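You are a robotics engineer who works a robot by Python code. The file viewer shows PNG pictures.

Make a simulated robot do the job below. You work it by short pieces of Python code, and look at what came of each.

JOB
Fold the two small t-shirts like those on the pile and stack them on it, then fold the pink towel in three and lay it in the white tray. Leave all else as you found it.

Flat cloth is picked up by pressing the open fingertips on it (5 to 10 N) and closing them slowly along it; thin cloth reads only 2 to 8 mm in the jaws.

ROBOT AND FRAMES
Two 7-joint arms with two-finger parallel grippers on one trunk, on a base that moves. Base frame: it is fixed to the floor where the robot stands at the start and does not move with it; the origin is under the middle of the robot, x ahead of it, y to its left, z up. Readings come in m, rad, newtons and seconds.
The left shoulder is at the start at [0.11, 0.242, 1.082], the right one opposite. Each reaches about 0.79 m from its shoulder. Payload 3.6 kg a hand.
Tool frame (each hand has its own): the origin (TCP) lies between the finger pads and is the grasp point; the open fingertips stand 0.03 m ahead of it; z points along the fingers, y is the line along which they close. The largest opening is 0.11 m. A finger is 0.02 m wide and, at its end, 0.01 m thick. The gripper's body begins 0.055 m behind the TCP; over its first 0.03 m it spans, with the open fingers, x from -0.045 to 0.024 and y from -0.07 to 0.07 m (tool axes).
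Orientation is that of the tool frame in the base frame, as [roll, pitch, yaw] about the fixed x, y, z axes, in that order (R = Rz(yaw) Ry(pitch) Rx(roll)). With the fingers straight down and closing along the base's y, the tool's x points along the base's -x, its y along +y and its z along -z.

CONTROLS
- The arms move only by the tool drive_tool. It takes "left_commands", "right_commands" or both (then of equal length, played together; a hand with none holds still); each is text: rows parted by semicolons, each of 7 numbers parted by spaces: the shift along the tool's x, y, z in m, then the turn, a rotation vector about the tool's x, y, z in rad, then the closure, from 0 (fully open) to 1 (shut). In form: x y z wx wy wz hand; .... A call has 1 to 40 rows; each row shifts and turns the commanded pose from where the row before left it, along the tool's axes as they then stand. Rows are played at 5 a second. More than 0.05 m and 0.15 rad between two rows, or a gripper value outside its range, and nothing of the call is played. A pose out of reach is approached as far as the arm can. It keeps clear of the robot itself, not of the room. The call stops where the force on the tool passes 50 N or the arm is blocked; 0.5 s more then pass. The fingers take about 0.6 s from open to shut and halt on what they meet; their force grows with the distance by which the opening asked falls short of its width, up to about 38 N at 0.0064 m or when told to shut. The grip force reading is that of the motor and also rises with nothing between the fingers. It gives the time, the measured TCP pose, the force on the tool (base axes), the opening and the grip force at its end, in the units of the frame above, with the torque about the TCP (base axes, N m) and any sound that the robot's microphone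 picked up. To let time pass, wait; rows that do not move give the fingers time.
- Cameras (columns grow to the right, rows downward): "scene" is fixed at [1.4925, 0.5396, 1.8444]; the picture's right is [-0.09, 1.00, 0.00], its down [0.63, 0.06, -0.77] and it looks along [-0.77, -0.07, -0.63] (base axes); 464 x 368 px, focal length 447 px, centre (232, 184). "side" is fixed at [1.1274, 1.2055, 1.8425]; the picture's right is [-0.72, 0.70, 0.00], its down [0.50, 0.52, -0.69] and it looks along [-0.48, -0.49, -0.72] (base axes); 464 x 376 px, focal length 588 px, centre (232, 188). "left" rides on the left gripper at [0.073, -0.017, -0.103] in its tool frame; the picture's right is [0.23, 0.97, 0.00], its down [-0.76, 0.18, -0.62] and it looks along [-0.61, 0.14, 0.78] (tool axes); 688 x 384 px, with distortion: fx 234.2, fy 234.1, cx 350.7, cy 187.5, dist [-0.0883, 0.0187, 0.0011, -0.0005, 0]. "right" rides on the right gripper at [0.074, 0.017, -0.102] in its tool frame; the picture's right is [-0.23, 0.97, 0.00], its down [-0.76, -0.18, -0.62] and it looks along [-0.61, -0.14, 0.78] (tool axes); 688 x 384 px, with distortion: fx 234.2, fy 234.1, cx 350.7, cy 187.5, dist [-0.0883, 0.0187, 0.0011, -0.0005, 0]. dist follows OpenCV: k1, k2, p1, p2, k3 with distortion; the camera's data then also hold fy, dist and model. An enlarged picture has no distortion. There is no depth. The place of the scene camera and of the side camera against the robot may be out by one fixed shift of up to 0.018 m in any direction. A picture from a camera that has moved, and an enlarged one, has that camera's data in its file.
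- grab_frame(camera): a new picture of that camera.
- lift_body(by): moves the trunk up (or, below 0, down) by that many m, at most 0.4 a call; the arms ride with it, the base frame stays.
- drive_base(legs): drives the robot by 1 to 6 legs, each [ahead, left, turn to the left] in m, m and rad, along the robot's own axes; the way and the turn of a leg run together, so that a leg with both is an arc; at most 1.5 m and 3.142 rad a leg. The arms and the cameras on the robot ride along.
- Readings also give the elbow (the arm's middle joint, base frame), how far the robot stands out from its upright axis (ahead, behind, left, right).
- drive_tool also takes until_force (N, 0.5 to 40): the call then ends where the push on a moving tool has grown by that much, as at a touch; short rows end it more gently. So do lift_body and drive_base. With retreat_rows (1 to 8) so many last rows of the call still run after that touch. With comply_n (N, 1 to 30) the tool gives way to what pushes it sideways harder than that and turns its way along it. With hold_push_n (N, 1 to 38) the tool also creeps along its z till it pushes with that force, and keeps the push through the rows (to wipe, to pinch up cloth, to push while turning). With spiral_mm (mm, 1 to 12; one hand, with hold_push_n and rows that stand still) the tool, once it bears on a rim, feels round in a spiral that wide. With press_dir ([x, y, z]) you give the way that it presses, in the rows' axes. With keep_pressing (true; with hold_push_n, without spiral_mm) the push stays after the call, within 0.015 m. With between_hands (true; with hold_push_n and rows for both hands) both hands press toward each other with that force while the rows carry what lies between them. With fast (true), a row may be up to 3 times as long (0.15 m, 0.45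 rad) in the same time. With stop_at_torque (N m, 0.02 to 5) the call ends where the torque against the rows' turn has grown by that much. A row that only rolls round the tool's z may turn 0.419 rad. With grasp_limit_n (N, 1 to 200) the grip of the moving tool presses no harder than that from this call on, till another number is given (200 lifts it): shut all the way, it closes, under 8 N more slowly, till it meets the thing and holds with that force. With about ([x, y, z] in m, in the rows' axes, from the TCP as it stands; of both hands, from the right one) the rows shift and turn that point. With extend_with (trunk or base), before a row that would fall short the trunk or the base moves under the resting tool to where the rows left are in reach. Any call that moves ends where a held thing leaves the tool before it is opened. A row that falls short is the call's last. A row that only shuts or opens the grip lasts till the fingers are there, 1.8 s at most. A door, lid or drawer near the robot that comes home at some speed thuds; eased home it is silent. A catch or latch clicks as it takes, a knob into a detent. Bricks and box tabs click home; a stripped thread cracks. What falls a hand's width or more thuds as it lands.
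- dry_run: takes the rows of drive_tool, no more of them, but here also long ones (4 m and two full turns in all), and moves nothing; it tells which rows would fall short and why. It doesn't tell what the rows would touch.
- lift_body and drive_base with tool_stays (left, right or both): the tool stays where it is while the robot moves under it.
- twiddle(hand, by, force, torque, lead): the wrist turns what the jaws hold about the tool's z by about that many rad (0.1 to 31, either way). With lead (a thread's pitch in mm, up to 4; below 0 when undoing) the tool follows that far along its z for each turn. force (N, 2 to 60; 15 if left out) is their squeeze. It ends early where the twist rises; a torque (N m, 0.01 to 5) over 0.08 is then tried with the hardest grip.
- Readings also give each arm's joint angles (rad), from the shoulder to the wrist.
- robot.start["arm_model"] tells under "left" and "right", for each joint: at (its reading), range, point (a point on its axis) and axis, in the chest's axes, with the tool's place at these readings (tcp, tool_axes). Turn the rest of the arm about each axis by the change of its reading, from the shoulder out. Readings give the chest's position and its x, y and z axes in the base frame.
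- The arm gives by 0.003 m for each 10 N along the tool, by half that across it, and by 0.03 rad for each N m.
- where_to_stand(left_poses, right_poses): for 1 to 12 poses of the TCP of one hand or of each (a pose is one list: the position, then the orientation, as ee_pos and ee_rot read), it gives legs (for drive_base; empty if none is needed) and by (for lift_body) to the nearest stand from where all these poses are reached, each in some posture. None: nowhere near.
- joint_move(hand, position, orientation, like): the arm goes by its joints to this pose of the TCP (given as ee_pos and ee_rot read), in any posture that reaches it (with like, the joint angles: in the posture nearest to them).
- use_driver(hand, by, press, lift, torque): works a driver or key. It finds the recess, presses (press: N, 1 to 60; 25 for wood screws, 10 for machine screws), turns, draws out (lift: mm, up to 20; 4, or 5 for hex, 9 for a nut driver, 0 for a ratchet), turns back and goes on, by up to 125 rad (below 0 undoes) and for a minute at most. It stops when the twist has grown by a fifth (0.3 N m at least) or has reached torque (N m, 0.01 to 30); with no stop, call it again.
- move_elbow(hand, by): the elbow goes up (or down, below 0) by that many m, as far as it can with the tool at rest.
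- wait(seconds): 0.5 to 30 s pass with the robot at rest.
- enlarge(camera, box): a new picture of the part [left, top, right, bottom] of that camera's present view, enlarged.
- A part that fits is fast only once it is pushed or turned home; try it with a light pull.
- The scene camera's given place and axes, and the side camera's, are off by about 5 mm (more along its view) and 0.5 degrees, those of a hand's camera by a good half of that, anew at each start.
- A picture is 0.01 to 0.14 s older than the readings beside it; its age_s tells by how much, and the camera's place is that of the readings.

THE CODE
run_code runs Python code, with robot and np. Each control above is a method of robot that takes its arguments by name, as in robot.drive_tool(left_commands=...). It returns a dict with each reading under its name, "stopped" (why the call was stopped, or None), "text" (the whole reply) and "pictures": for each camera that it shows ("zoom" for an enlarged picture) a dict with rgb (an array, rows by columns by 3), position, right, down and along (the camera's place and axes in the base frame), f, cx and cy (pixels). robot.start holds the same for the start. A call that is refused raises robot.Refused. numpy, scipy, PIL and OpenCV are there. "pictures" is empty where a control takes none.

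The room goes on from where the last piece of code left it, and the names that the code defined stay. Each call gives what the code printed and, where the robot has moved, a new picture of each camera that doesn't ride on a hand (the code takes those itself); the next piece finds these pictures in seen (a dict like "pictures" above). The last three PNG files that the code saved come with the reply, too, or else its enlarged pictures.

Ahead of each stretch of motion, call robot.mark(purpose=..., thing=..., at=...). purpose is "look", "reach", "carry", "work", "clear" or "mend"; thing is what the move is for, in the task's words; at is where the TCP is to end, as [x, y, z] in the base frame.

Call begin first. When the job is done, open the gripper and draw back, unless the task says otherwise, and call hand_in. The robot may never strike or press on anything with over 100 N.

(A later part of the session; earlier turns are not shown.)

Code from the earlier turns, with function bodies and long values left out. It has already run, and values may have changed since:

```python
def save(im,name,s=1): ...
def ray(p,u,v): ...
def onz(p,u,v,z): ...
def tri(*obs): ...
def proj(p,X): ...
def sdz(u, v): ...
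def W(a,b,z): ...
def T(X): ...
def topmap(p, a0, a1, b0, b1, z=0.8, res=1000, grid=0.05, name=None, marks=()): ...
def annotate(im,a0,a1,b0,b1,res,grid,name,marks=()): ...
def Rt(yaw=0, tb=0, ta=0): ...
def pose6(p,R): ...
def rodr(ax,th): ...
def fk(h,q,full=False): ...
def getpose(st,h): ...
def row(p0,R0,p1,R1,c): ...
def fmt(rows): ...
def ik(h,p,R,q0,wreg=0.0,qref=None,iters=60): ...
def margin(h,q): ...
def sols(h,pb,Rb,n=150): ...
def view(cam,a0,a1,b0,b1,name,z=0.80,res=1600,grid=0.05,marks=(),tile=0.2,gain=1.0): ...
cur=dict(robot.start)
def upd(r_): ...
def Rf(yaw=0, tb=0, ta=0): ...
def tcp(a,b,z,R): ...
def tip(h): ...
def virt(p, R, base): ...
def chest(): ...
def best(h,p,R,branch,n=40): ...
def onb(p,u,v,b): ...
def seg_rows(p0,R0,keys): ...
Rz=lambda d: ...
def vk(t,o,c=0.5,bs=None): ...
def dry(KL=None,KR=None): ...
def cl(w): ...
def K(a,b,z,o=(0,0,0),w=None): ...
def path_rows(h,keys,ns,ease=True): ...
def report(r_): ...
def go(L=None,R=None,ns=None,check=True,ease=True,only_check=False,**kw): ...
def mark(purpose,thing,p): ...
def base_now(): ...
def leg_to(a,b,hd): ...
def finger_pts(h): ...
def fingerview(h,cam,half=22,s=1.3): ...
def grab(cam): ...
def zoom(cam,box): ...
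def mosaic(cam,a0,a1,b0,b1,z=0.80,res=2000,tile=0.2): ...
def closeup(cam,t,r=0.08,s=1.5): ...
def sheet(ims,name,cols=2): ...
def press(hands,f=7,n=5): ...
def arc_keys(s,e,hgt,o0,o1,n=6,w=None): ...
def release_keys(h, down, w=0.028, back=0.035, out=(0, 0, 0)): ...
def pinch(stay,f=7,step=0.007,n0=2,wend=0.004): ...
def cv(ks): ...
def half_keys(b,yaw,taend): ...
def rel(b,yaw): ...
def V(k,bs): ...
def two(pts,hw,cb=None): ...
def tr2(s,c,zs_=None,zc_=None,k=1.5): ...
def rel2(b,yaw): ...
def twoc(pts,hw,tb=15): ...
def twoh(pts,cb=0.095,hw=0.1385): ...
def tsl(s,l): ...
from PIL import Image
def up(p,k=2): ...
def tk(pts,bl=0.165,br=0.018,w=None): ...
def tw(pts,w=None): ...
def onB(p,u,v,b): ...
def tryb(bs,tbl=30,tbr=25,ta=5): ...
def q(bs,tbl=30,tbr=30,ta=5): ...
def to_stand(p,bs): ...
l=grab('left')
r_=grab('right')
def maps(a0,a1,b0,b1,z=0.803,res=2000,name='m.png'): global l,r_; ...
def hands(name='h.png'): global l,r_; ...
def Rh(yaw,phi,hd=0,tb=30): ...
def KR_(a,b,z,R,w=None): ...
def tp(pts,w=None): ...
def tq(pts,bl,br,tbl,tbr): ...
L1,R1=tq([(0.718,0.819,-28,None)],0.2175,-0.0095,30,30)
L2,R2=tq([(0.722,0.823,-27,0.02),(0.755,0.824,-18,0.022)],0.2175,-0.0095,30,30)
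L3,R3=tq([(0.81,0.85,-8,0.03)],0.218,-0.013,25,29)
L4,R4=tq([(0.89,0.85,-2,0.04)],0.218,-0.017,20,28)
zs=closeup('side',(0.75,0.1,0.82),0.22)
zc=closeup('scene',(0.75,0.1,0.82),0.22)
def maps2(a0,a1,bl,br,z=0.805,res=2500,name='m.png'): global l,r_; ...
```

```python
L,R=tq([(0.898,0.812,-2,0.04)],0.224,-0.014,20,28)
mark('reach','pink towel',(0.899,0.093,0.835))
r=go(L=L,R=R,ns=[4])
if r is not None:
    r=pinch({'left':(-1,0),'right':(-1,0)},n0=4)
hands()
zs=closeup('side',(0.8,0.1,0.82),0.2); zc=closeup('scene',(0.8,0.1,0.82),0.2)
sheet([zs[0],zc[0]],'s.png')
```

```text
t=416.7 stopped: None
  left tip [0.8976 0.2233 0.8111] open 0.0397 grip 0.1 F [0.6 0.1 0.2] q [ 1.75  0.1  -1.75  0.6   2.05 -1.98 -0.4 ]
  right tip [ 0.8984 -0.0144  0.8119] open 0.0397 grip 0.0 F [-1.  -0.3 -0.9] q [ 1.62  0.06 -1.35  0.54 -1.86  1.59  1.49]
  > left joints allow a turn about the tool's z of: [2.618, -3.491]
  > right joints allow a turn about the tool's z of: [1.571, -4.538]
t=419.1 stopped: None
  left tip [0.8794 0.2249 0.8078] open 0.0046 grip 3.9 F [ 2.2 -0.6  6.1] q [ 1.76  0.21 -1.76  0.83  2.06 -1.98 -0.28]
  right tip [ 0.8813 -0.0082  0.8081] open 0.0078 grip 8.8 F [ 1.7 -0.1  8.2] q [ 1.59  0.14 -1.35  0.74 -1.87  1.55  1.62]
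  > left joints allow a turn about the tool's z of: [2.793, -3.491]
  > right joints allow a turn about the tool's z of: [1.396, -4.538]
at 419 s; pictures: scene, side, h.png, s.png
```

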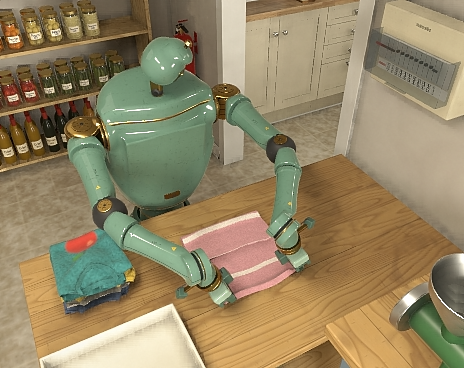

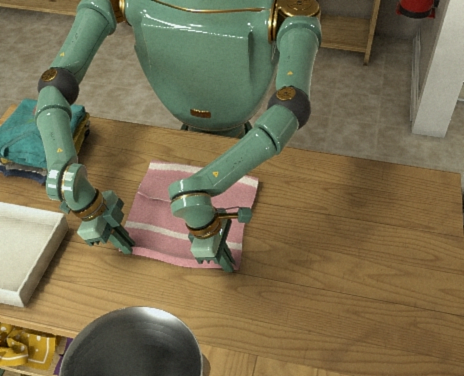

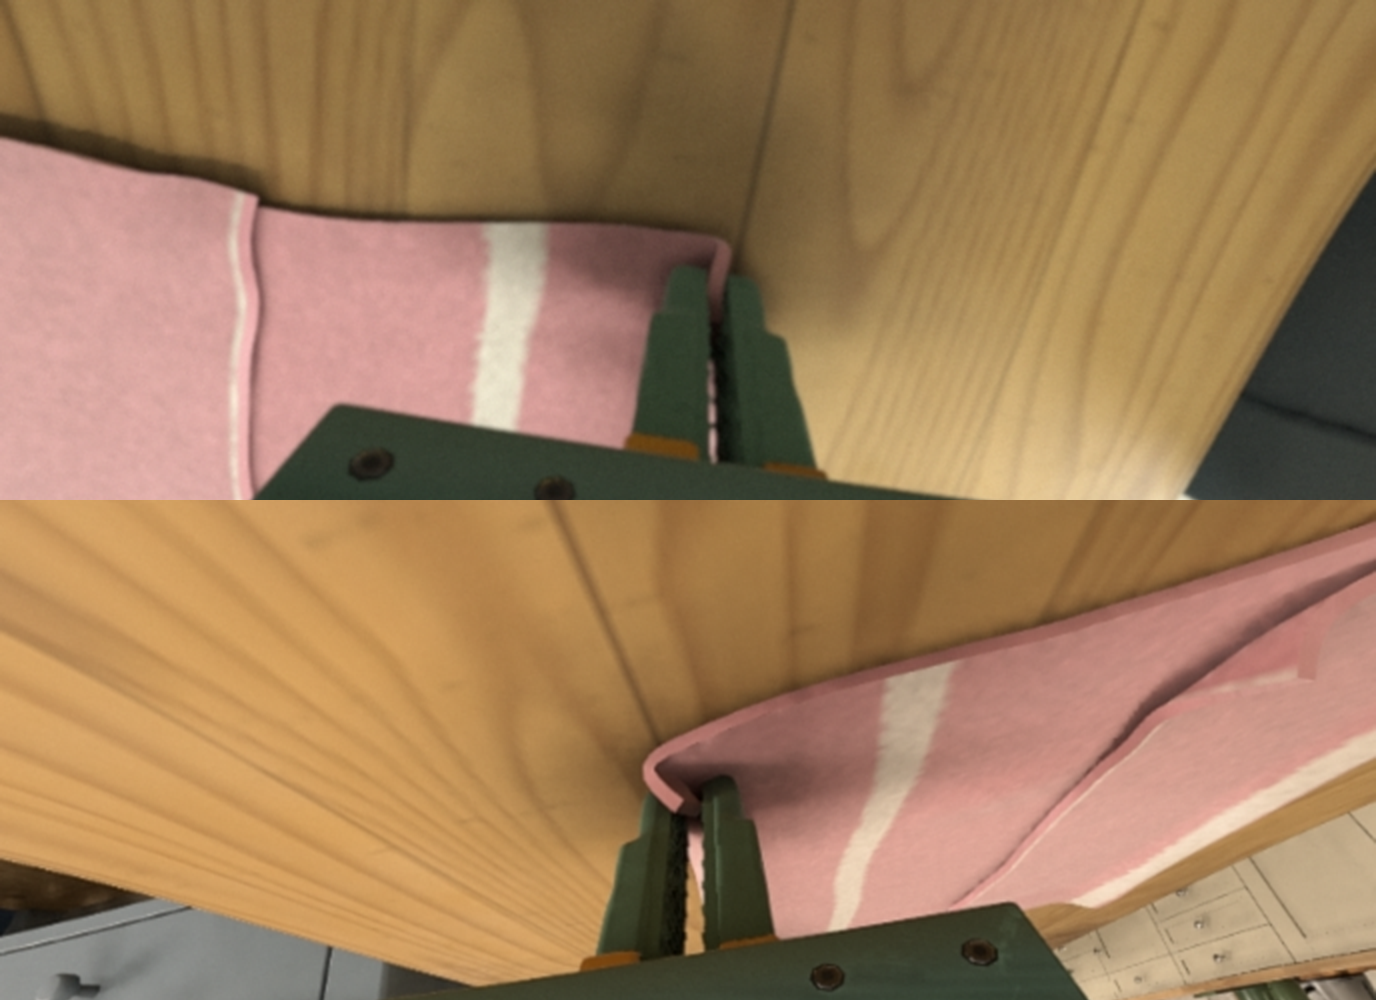

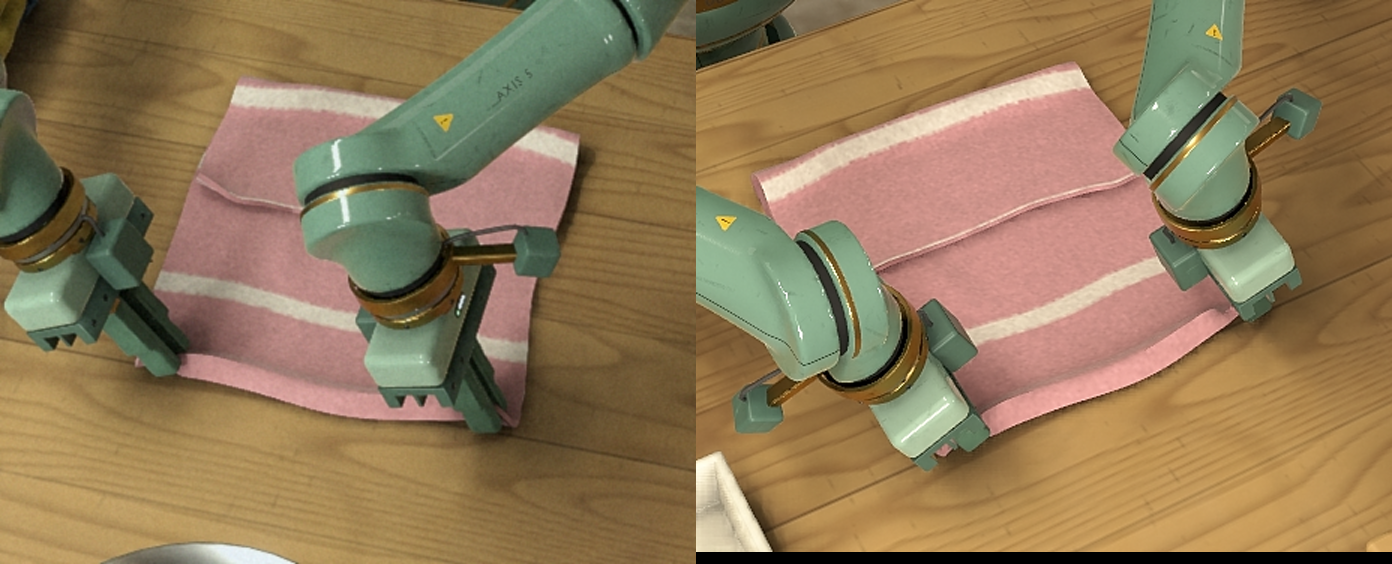

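```python
pts=[(0.870,0.84,0,0.0),(0.827,0.888,4,0.002),(0.757,0.912,10,0.006),(0.687,0.892,16,0.009),(0.642,0.853,20,0.011),(0.625,0.826,22,0.012)]
L=[KR_(a,0.2245-d,z,Rh(90,ph,0,20)) for a,z,ph,d in pts]; R=[KR_(a,-0.0095-d,z,Rh(-90,ph,0,28)) for a,z,ph,d in pts]
mark('work','pink towel',(0.615,0.083,0.85))
r=go(L=L,R=R,ns=[3,3,4,4,3,3])
hands()
zs=closeup('side',(0.68,0.1,0.82),0.2); zc=closeup('scene',(0.68,0.1,0.82),0.2)
sheet([zs[0],zc[0]],'s.png')
maps2(0.53,0.8,(0.08,0.3),(-0.1,0.12),z=0.812)
```

```text
t=423.7 stopped: None
  left tip [0.6247 0.2127 0.8232] open 0.0048 grip 5.3 F [ 0.2 -0.6  1.6] q [ 2.06  0.52 -2.1   2.44  1.82 -1.98  1.1 ]
  right tip [ 0.6232 -0.0214  0.8223] open 0.0030 grip 38.3 F [-0.9  0.4  0.3] q [ 1.4   0.74 -1.5   2.45 -2.77  1.44  2.78]
  > left joints allow a turn about the tool's z of: [4.363, -1.92]
  > right joints allow a turn about the tool's z of: [0.349, -6.283]
at 424 s; pictures: scene, side, h.png, s.png, m.png
```

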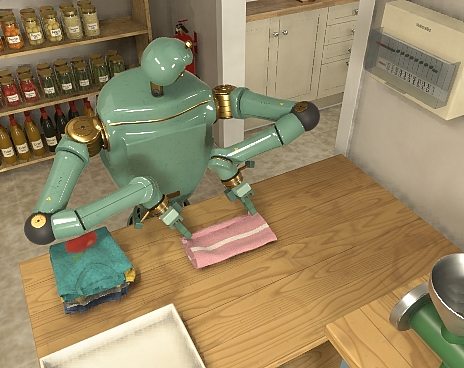

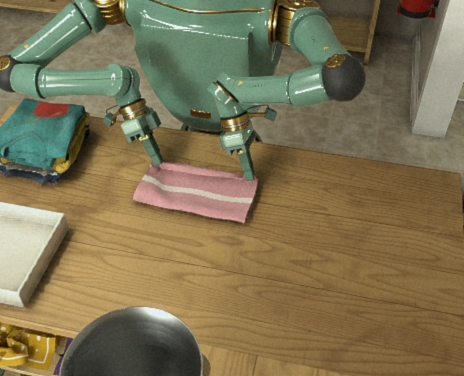

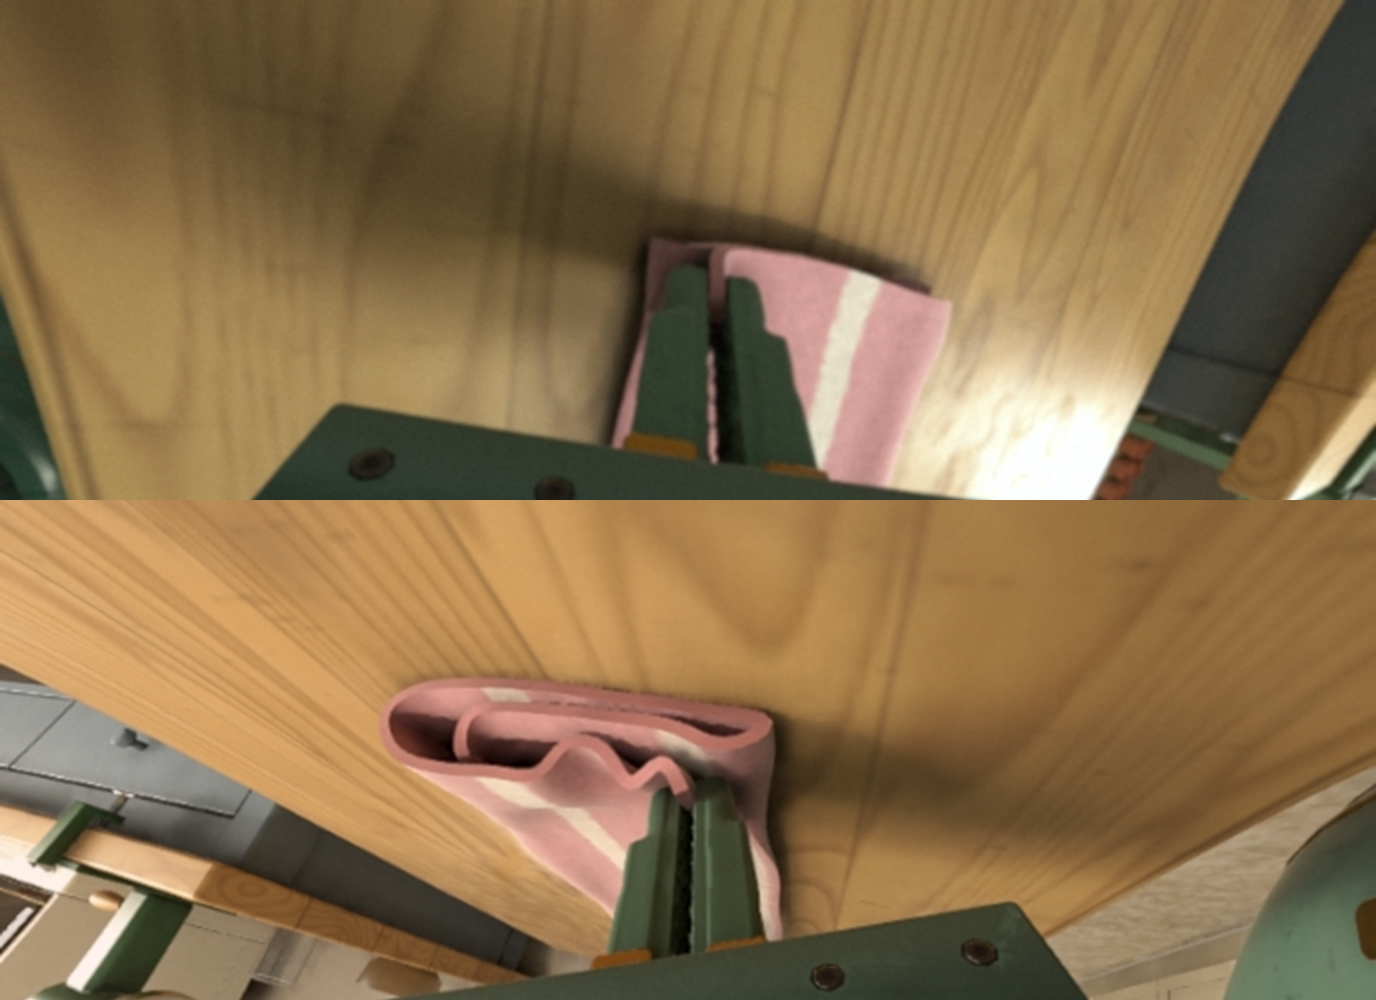

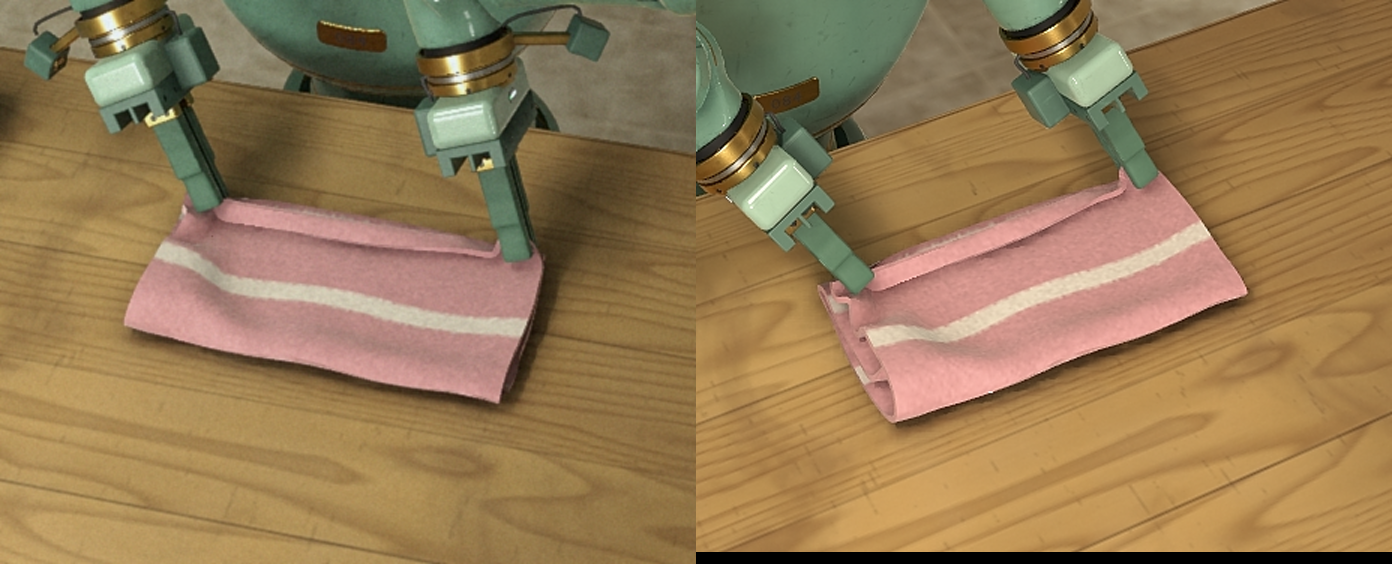

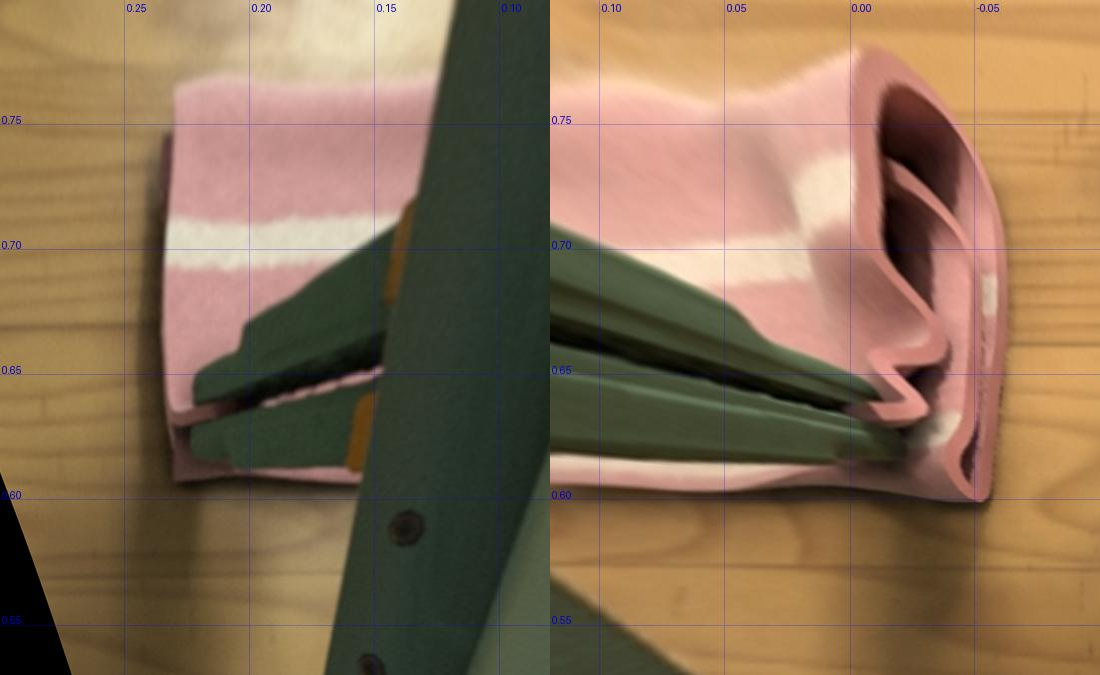

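```python
L1,R1=tq([(0.622,0.828,21,0.02),(0.596,0.828,10,0.022)],0.2127,-0.0214,20,27)
L2,R2=tq([(0.578,0.84,4,0.035)],0.208,-0.018,14,18)
L3,R3=tq([(0.592,0.875,4,0.06)],0.195,-0.012,0,0)
mark('clear','pink towel',(0.59,0.091,0.905))
r=go(L=L1+L2+L3,R=R1+R2+R3,ns=[3,3,3,4])
hands()
zs=closeup('side',(0.68,0.1,0.82),0.2); zc=closeup('scene',(0.68,0.1,0.82),0.2)
sheet([zs[0],zc[0]],'s.png')
maps2(0.53,0.8,(0.08,0.3),(-0.1,0.12),z=0.812)
```

```text
t=427.4 stopped: None
  left tip [0.5922 0.1966 0.8738] open 0.0598 grip 0.1 F [ 0.3  0.1 -0.3] q [ 2.04  0.89 -1.77  2.47  2.09 -1.74  0.54]
  right tip [ 0.5919 -0.0119  0.8733] open 0.0599 grip 0.1 F [-0.2  0.   0. ] q [ 1.78  0.32 -1.52  2.18 -2.31  2.02  2.74]
  > left joints allow a turn about the tool's z of: [4.189, -2.618]
  > right joints allow a turn about the tool's z of: [0.698, -5.934]
at 427 s; pictures: scene, side, h.png, s.png, m.png
```

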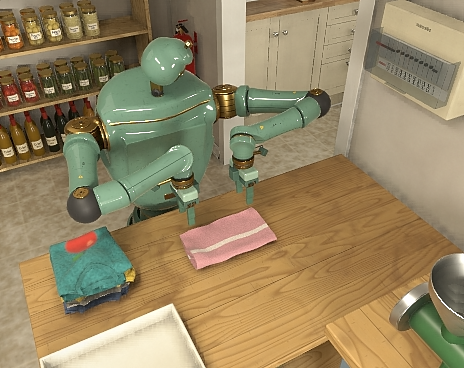

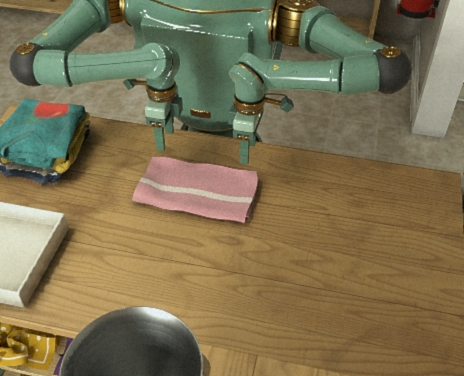

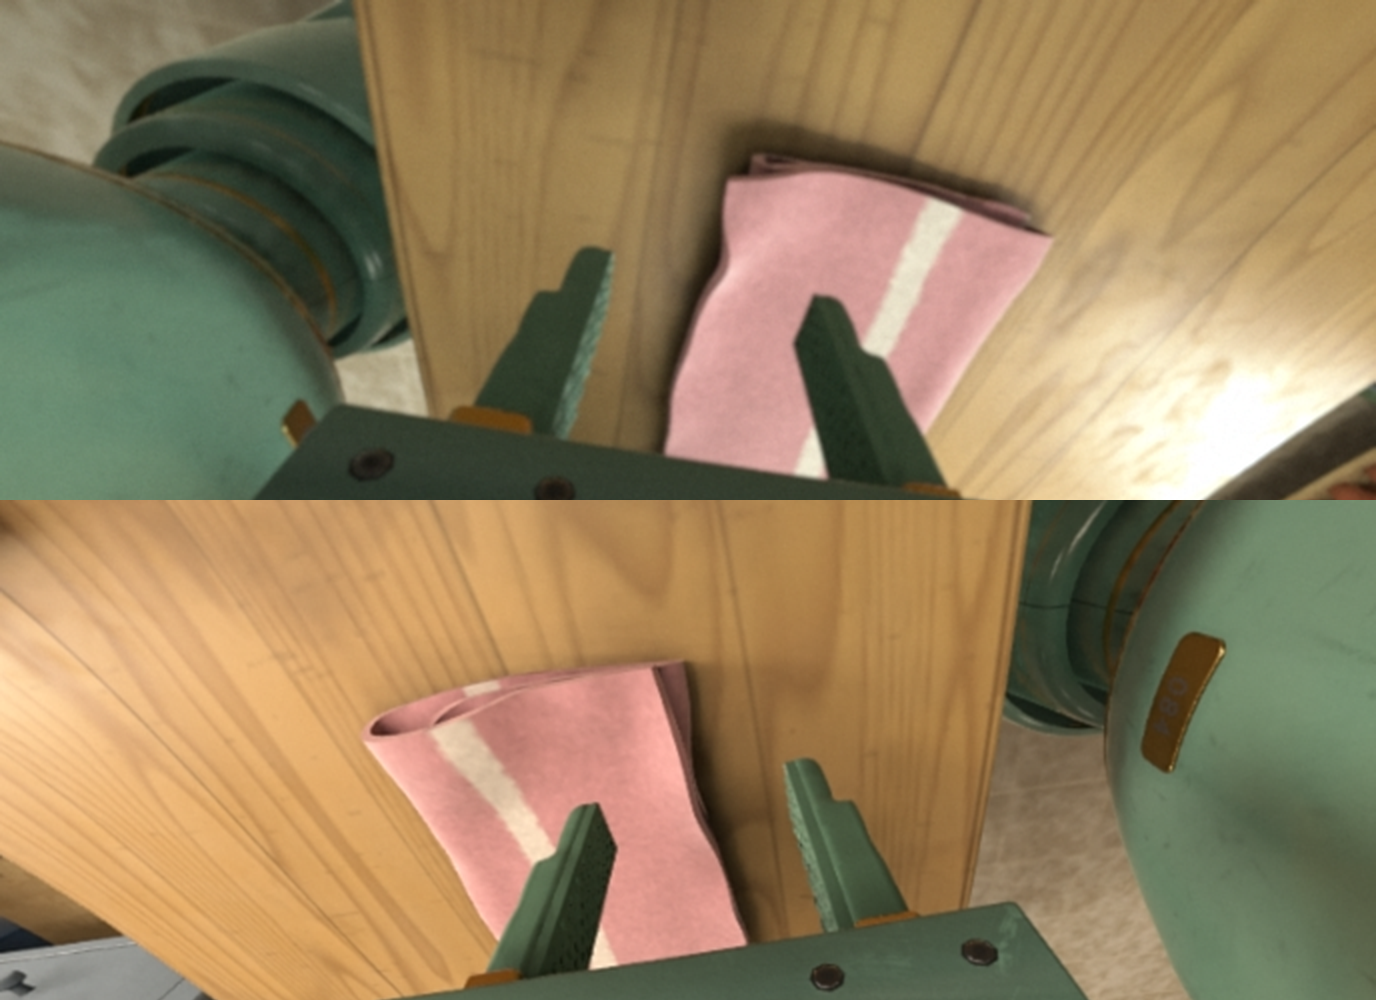

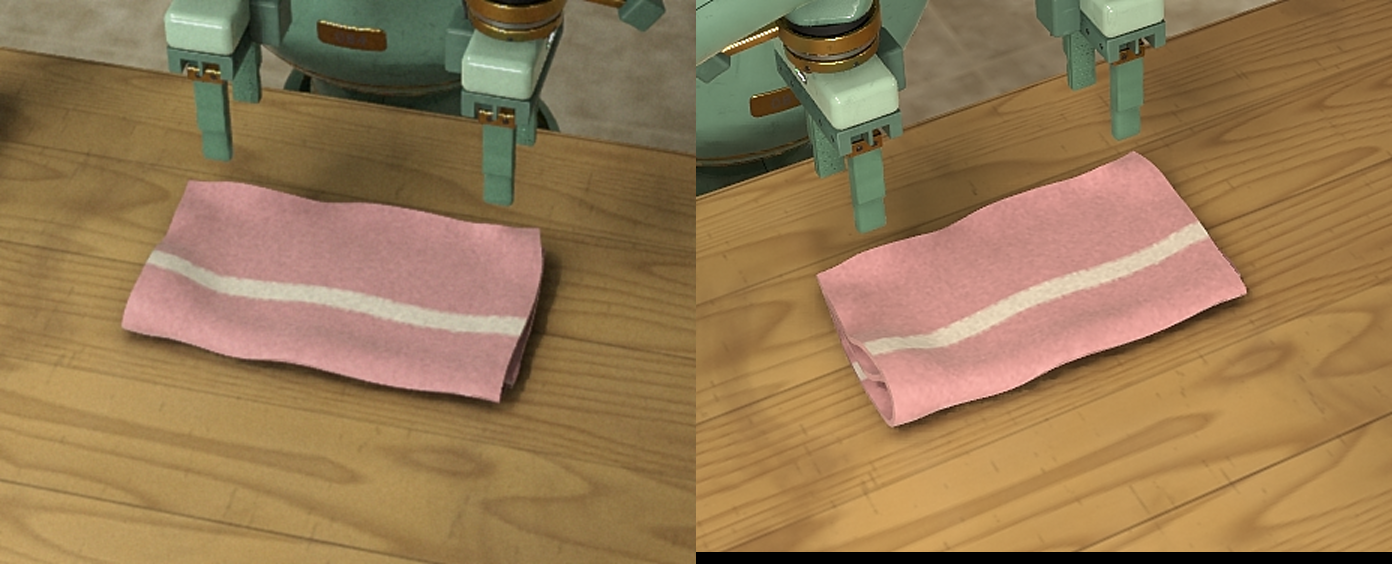

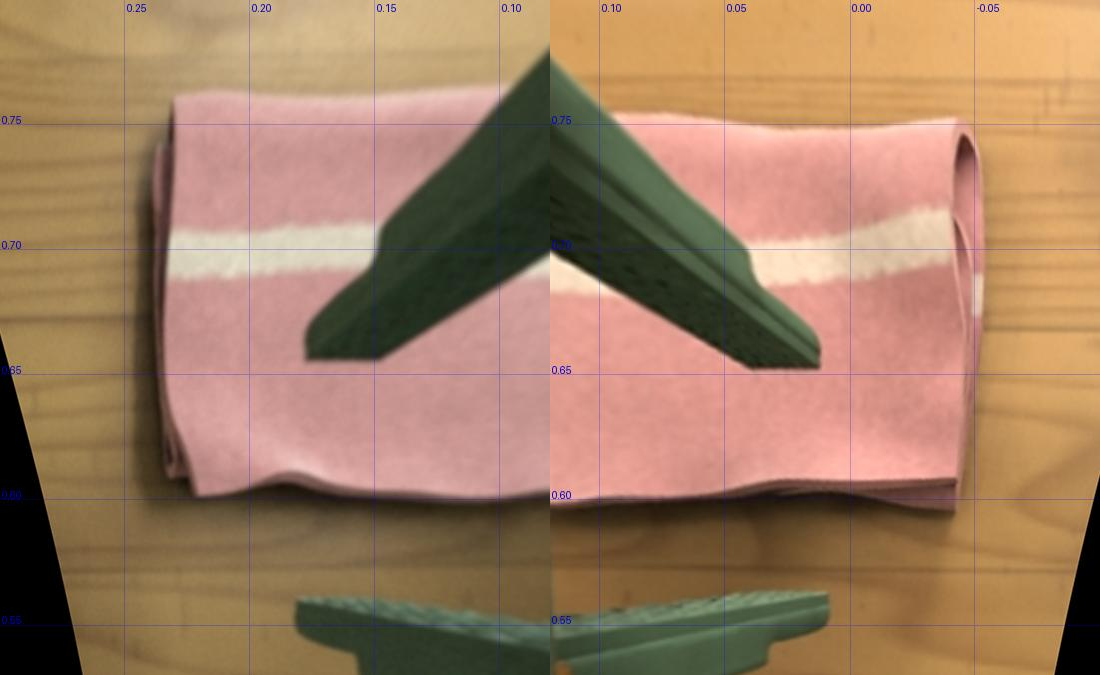

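```python
zs=closeup('side',(0.93,-0.22,0.83),0.17); zc=closeup('scene',(0.88,-0.32,0.83),0.22)
sheet([zs[0],zc[0]],'s.png')
```

```text
at 427 s; pictures: s.png
```

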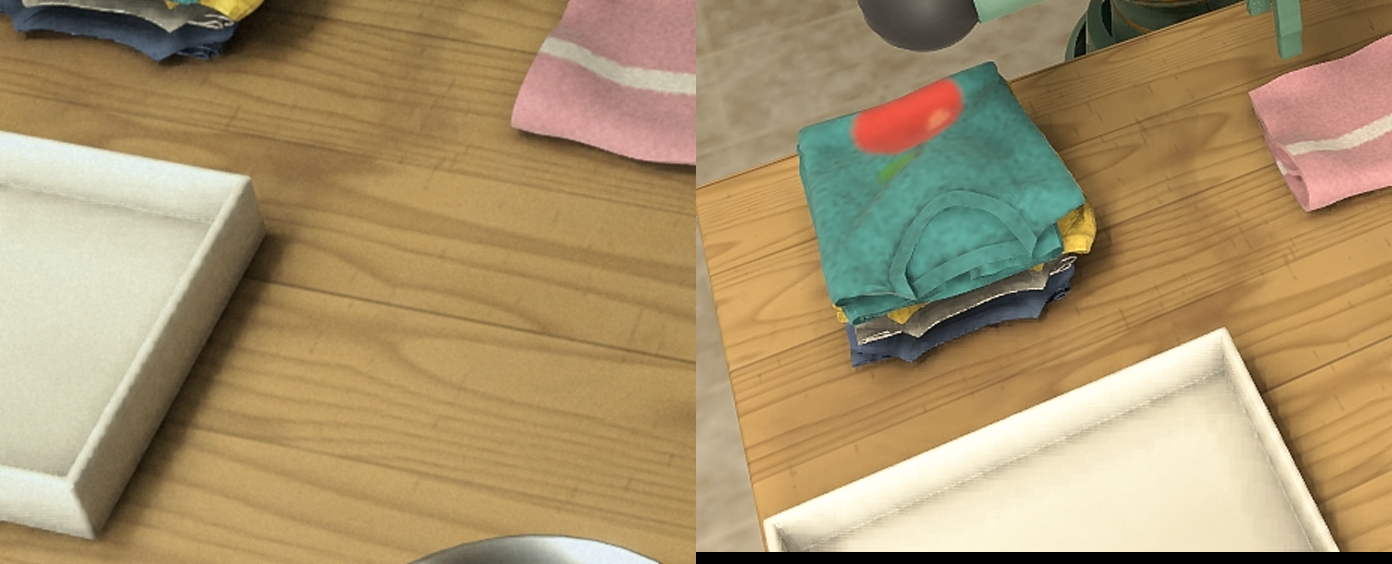

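```python
P,e=tr2((249,178),(1225-696,328),zs,zc); print('rim NL',P,e)
P2,e=tr2((213,222),(1223-696,371),zs,zc); print('floor NL inner',P2,e)
def oz(z_,u,v,z): return T(onz(z_[1],u/1.5,v/1.5,z)).round(4)
zr=P[2]
print('rim FL',oz(zs,73,486,zr),'rim NR',oz(zc,764-696,521,zr),'bottom FL',oz(zs,95,538,0.802),'bottom NL',oz(zs,267,233,0.802),'rim near mid',oz(zs,0,131,zr),'far mid',oz(zs,0,473,zr))
```

```text
rim NL [ 0.8527 -0.1663  0.8505] [0.0009, 0.0009]
floor NL inner [ 0.879  -0.1798  0.8377] [0.0009, 0.0009]
rim FL [ 1.0705 -0.1674  0.8505] rim NR [ 0.8503 -0.5061  0.8505] bottom FL [ 1.0712 -0.1682  0.802 ] bottom NL [ 0.8547 -0.1649  0.802 ] rim near mid [ 0.8522 -0.3249  0.8505] far mid [ 1.0716 -0.2081  0.8505]
at 427 s; pictures: none, as the robot has not moved
```

```python
L,R=tq([(0.609,0.84,4,0.06),(0.610,0.813,4,0.06)],0.197,-0.008,0,0)
mark('reach','pink towel',(0.608,0.094,0.84))
r=go(L=L,R=R,ns=[3,3])
if r is not None:
    r=pinch({'left':(1,0),'right':(1,0)},n0=3,wend=0.007)
hands()
zs=closeup('side',(0.68,0.1,0.82),0.2); zc=closeup('scene',(0.68,0.1,0.82),0.2)
sheet([zs[0],zc[0]],'s.png')
```

```text
t=429.0 stopped: None
  left tip [0.6097 0.1964 0.8136] open 0.0598 grip 0.1 F [0.6 0.1 0.5] q [ 1.86  0.87 -1.82  2.38  1.86 -1.67  0.48]
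  right tip [ 0.6108 -0.008   0.8134] open 0.0599 grip 0.1 F [-0.5 -0.2  0.1] q [ 1.7   0.32 -1.63  2.1  -2.4   1.89  2.74]
  > left joints allow a turn about the tool's z of: [3.665, -2.618]
  > right joints allow a turn about the tool's z of: [0.524, -6.109]
t=436.6 stopped: None
  left tip [0.635  0.1959 0.8111] open 0.0080 grip 27.0 F [-1.6 -2.3  6.8] q [ 1.84  0.86 -1.8   2.29  1.86 -1.66  0.4 ]
  right tip [ 0.6366 -0.0073  0.8088] open 0.0074 grip 15.5 F [-1.9  0.3  7.1] q [ 1.7   0.31 -1.64  2.01 -2.39  1.87  2.67]
  > left joints allow a turn about the tool's z of: [3.491, -2.618]
  > right joints allow a turn about the tool's z of: [0.698, -5.934]
at 437 s; pictures: scene, side, h.png, s.png
```

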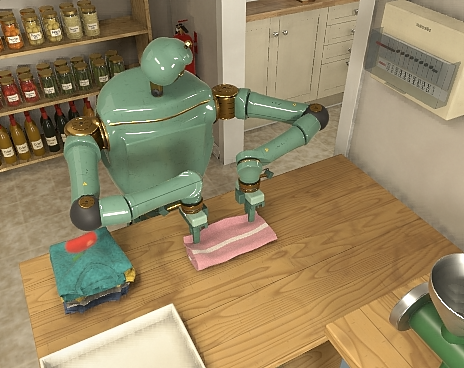

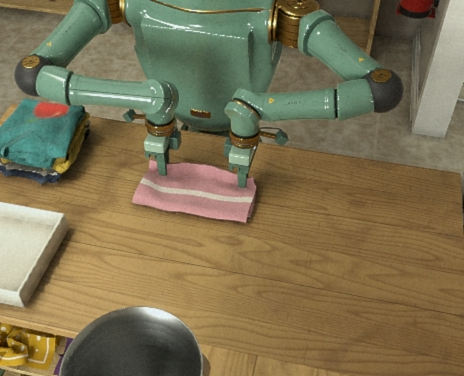

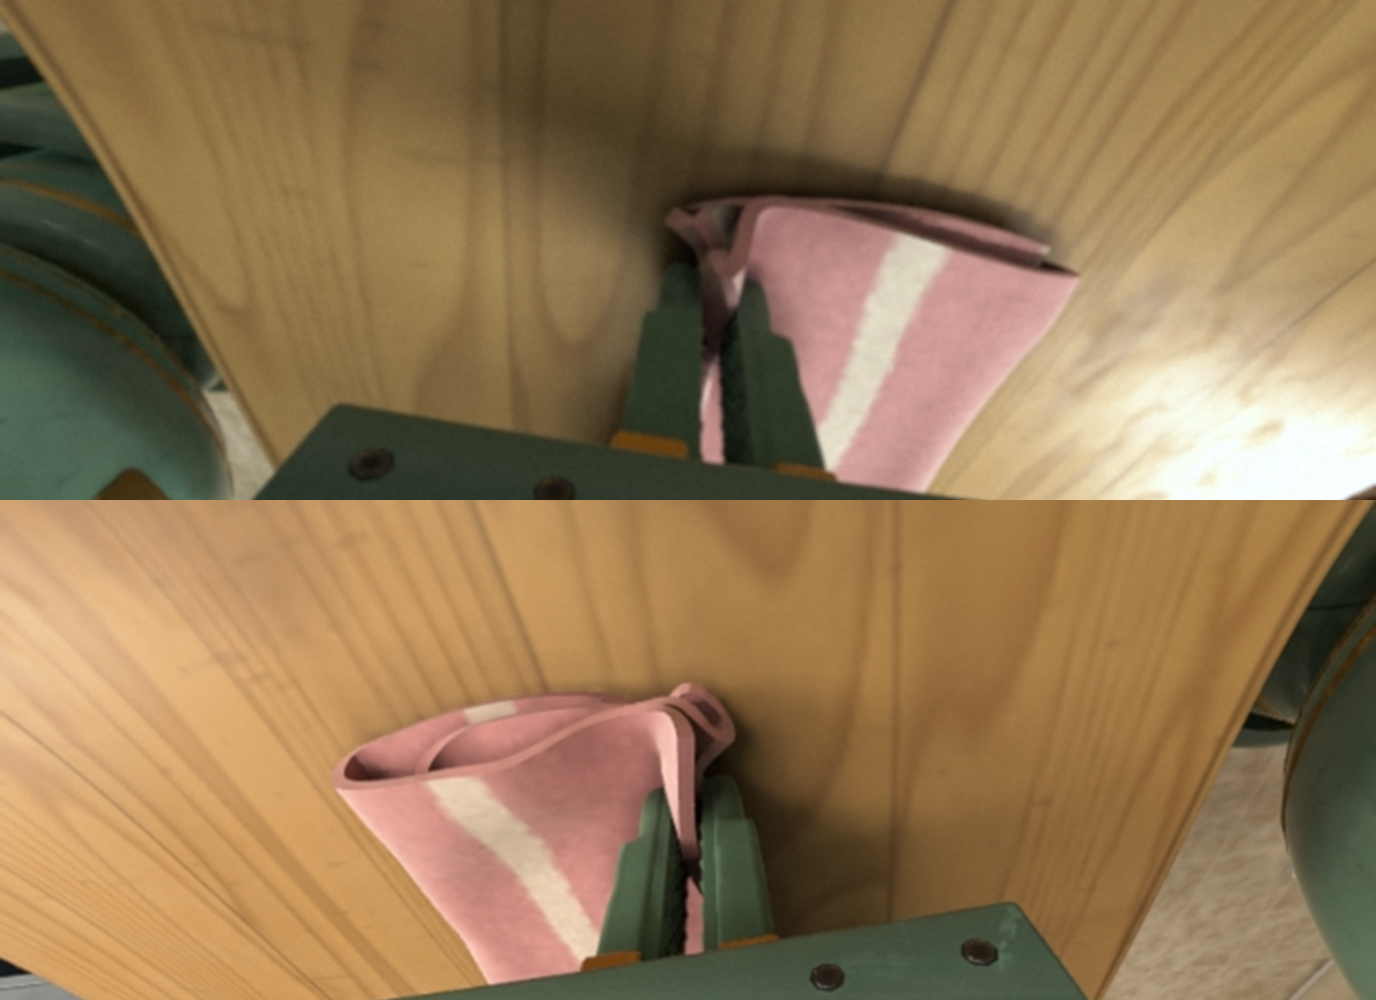

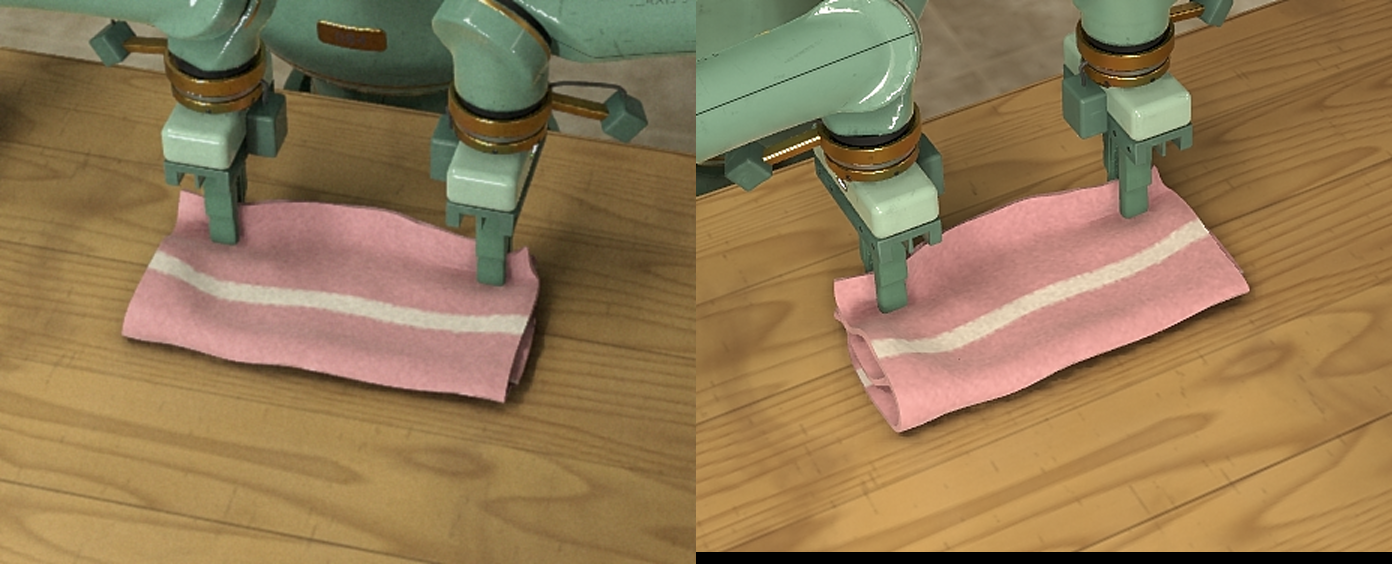

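```python
hw=0.1035
L,R=tw([(0.642,0.094,0.848,7,0.102),(0.69,0.094,0.915,14,hw),(0.78,0.07,0.972,22,hw),(0.895,-0.015,1.003,30,hw),(0.98,-0.095,1.01,36,hw)])
mark('carry','pink towel',(0.962,-0.095,1.034))
r=go(L=L,R=R,ns=[3,4,5,6,6])
hands()
zs=closeup('side',(0.98,-0.1,0.95),0.2); zc=closeup('scene',(0.98,-0.1,0.95),0.2)
sheet([zs[0],zc[0]],'s.png')
```

```text
t=442.7 stopped: None
  left tip [0.9826 0.0103 1.0058] open 0.0064 grip 21.5 F [ 0.7 -0.7 -0.4] q [ 1.99 -0.13 -1.51  0.62  1.64 -1.52 -0.32]
  right tip [ 0.9806 -0.2015  1.0054] open 0.0066 grip 12.5 F [-0.7  1.   0.5] q [ 1.96  0.49 -1.49  1.13 -2.33  1.5   1.81]
  > left joints allow a turn about the tool's z of: [2.618, -3.316]
  > right joints allow a turn about the tool's z of: [1.396, -4.887]
at 444 s; pictures: scene, side, h.png, s.png
```

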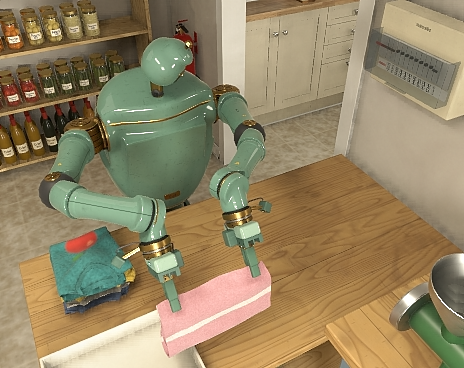

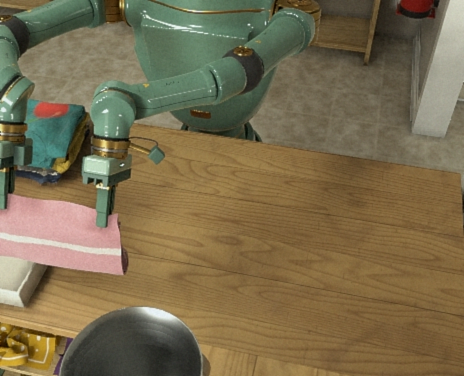

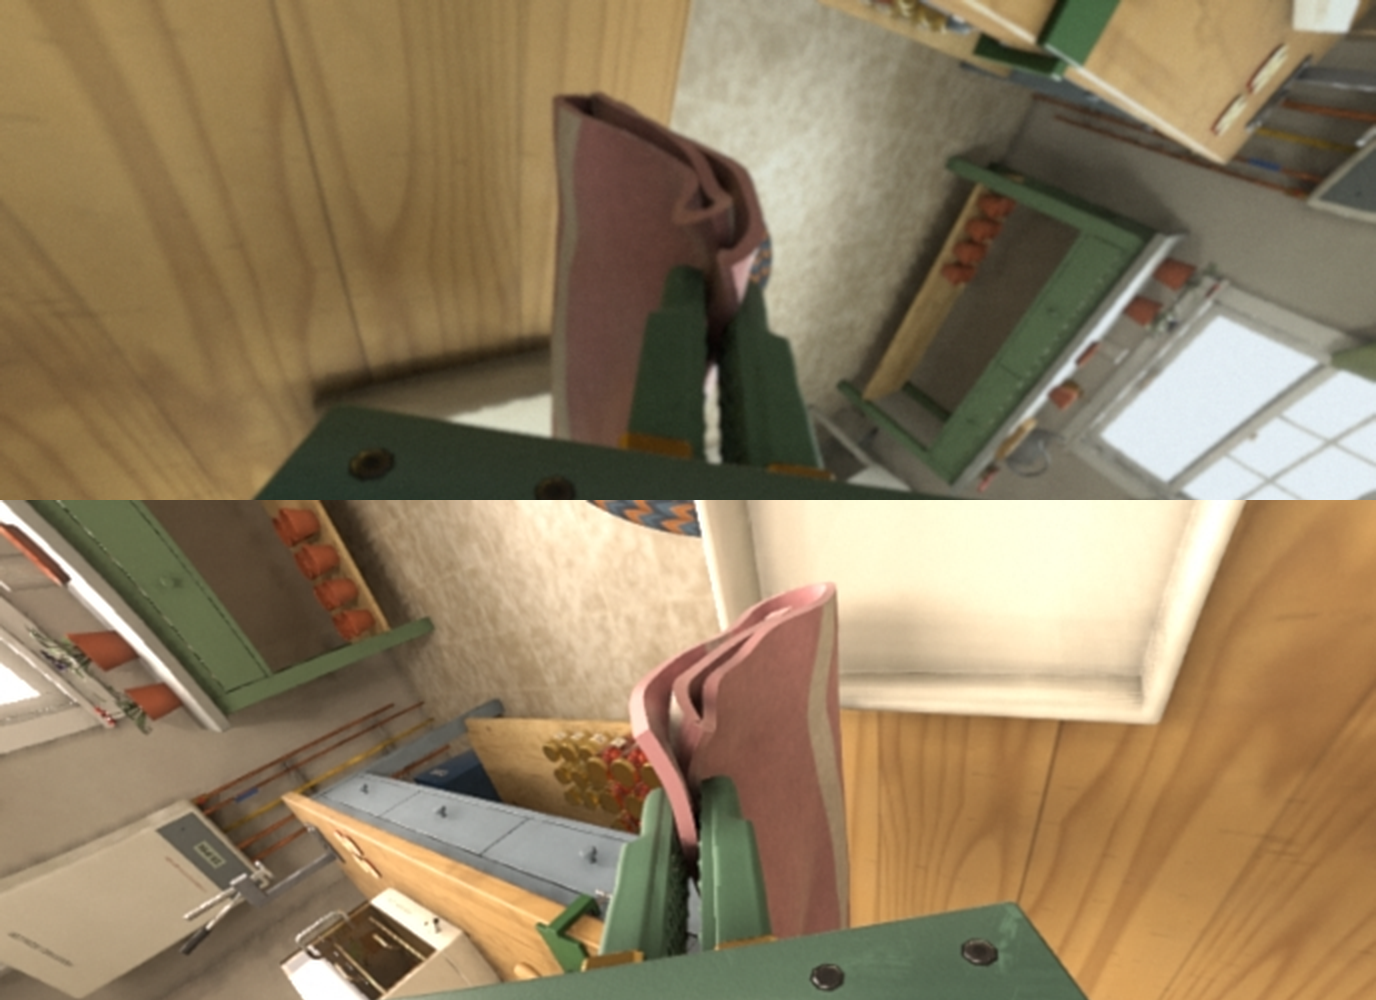

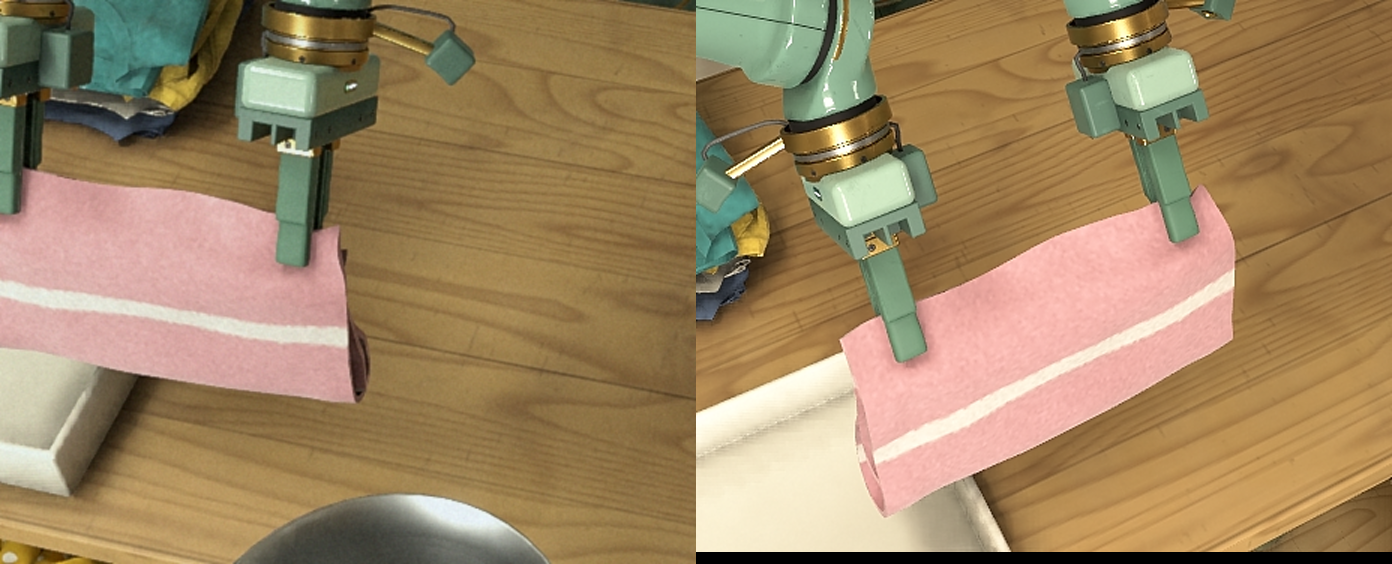

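```python
print(tr2((357,402),(1231-696,340),zs,zc))
X,e=tri((r_,822/2,(590-500)/2),(zc[1],(886-696)/1.5,514/1.5)); print(T(X).round(4),e)
mark('carry','pink towel',(0.962,-0.336,1.034))
upd(robot.drive_base(legs=[leg_to(0.222,-0.232,0)]))
print(base_now(),tip('left'),tip('right'),cur['stopped'],cur['left_opening'],cur['right_opening'])
hands()
```

```text
(array([1.0079, 0.0379, 0.8958]), [0.001, 0.001])
[ 0.9972 -0.2335  0.8628] [0.0008, 0.0008]
[ 0.218 -0.229 -0.456] [ 0.982  -0.2344  1.0054] [ 0.9814 -0.445   1.0056] None 0.0064 0.0066
at 446 s; pictures: scene, side, h.png
```

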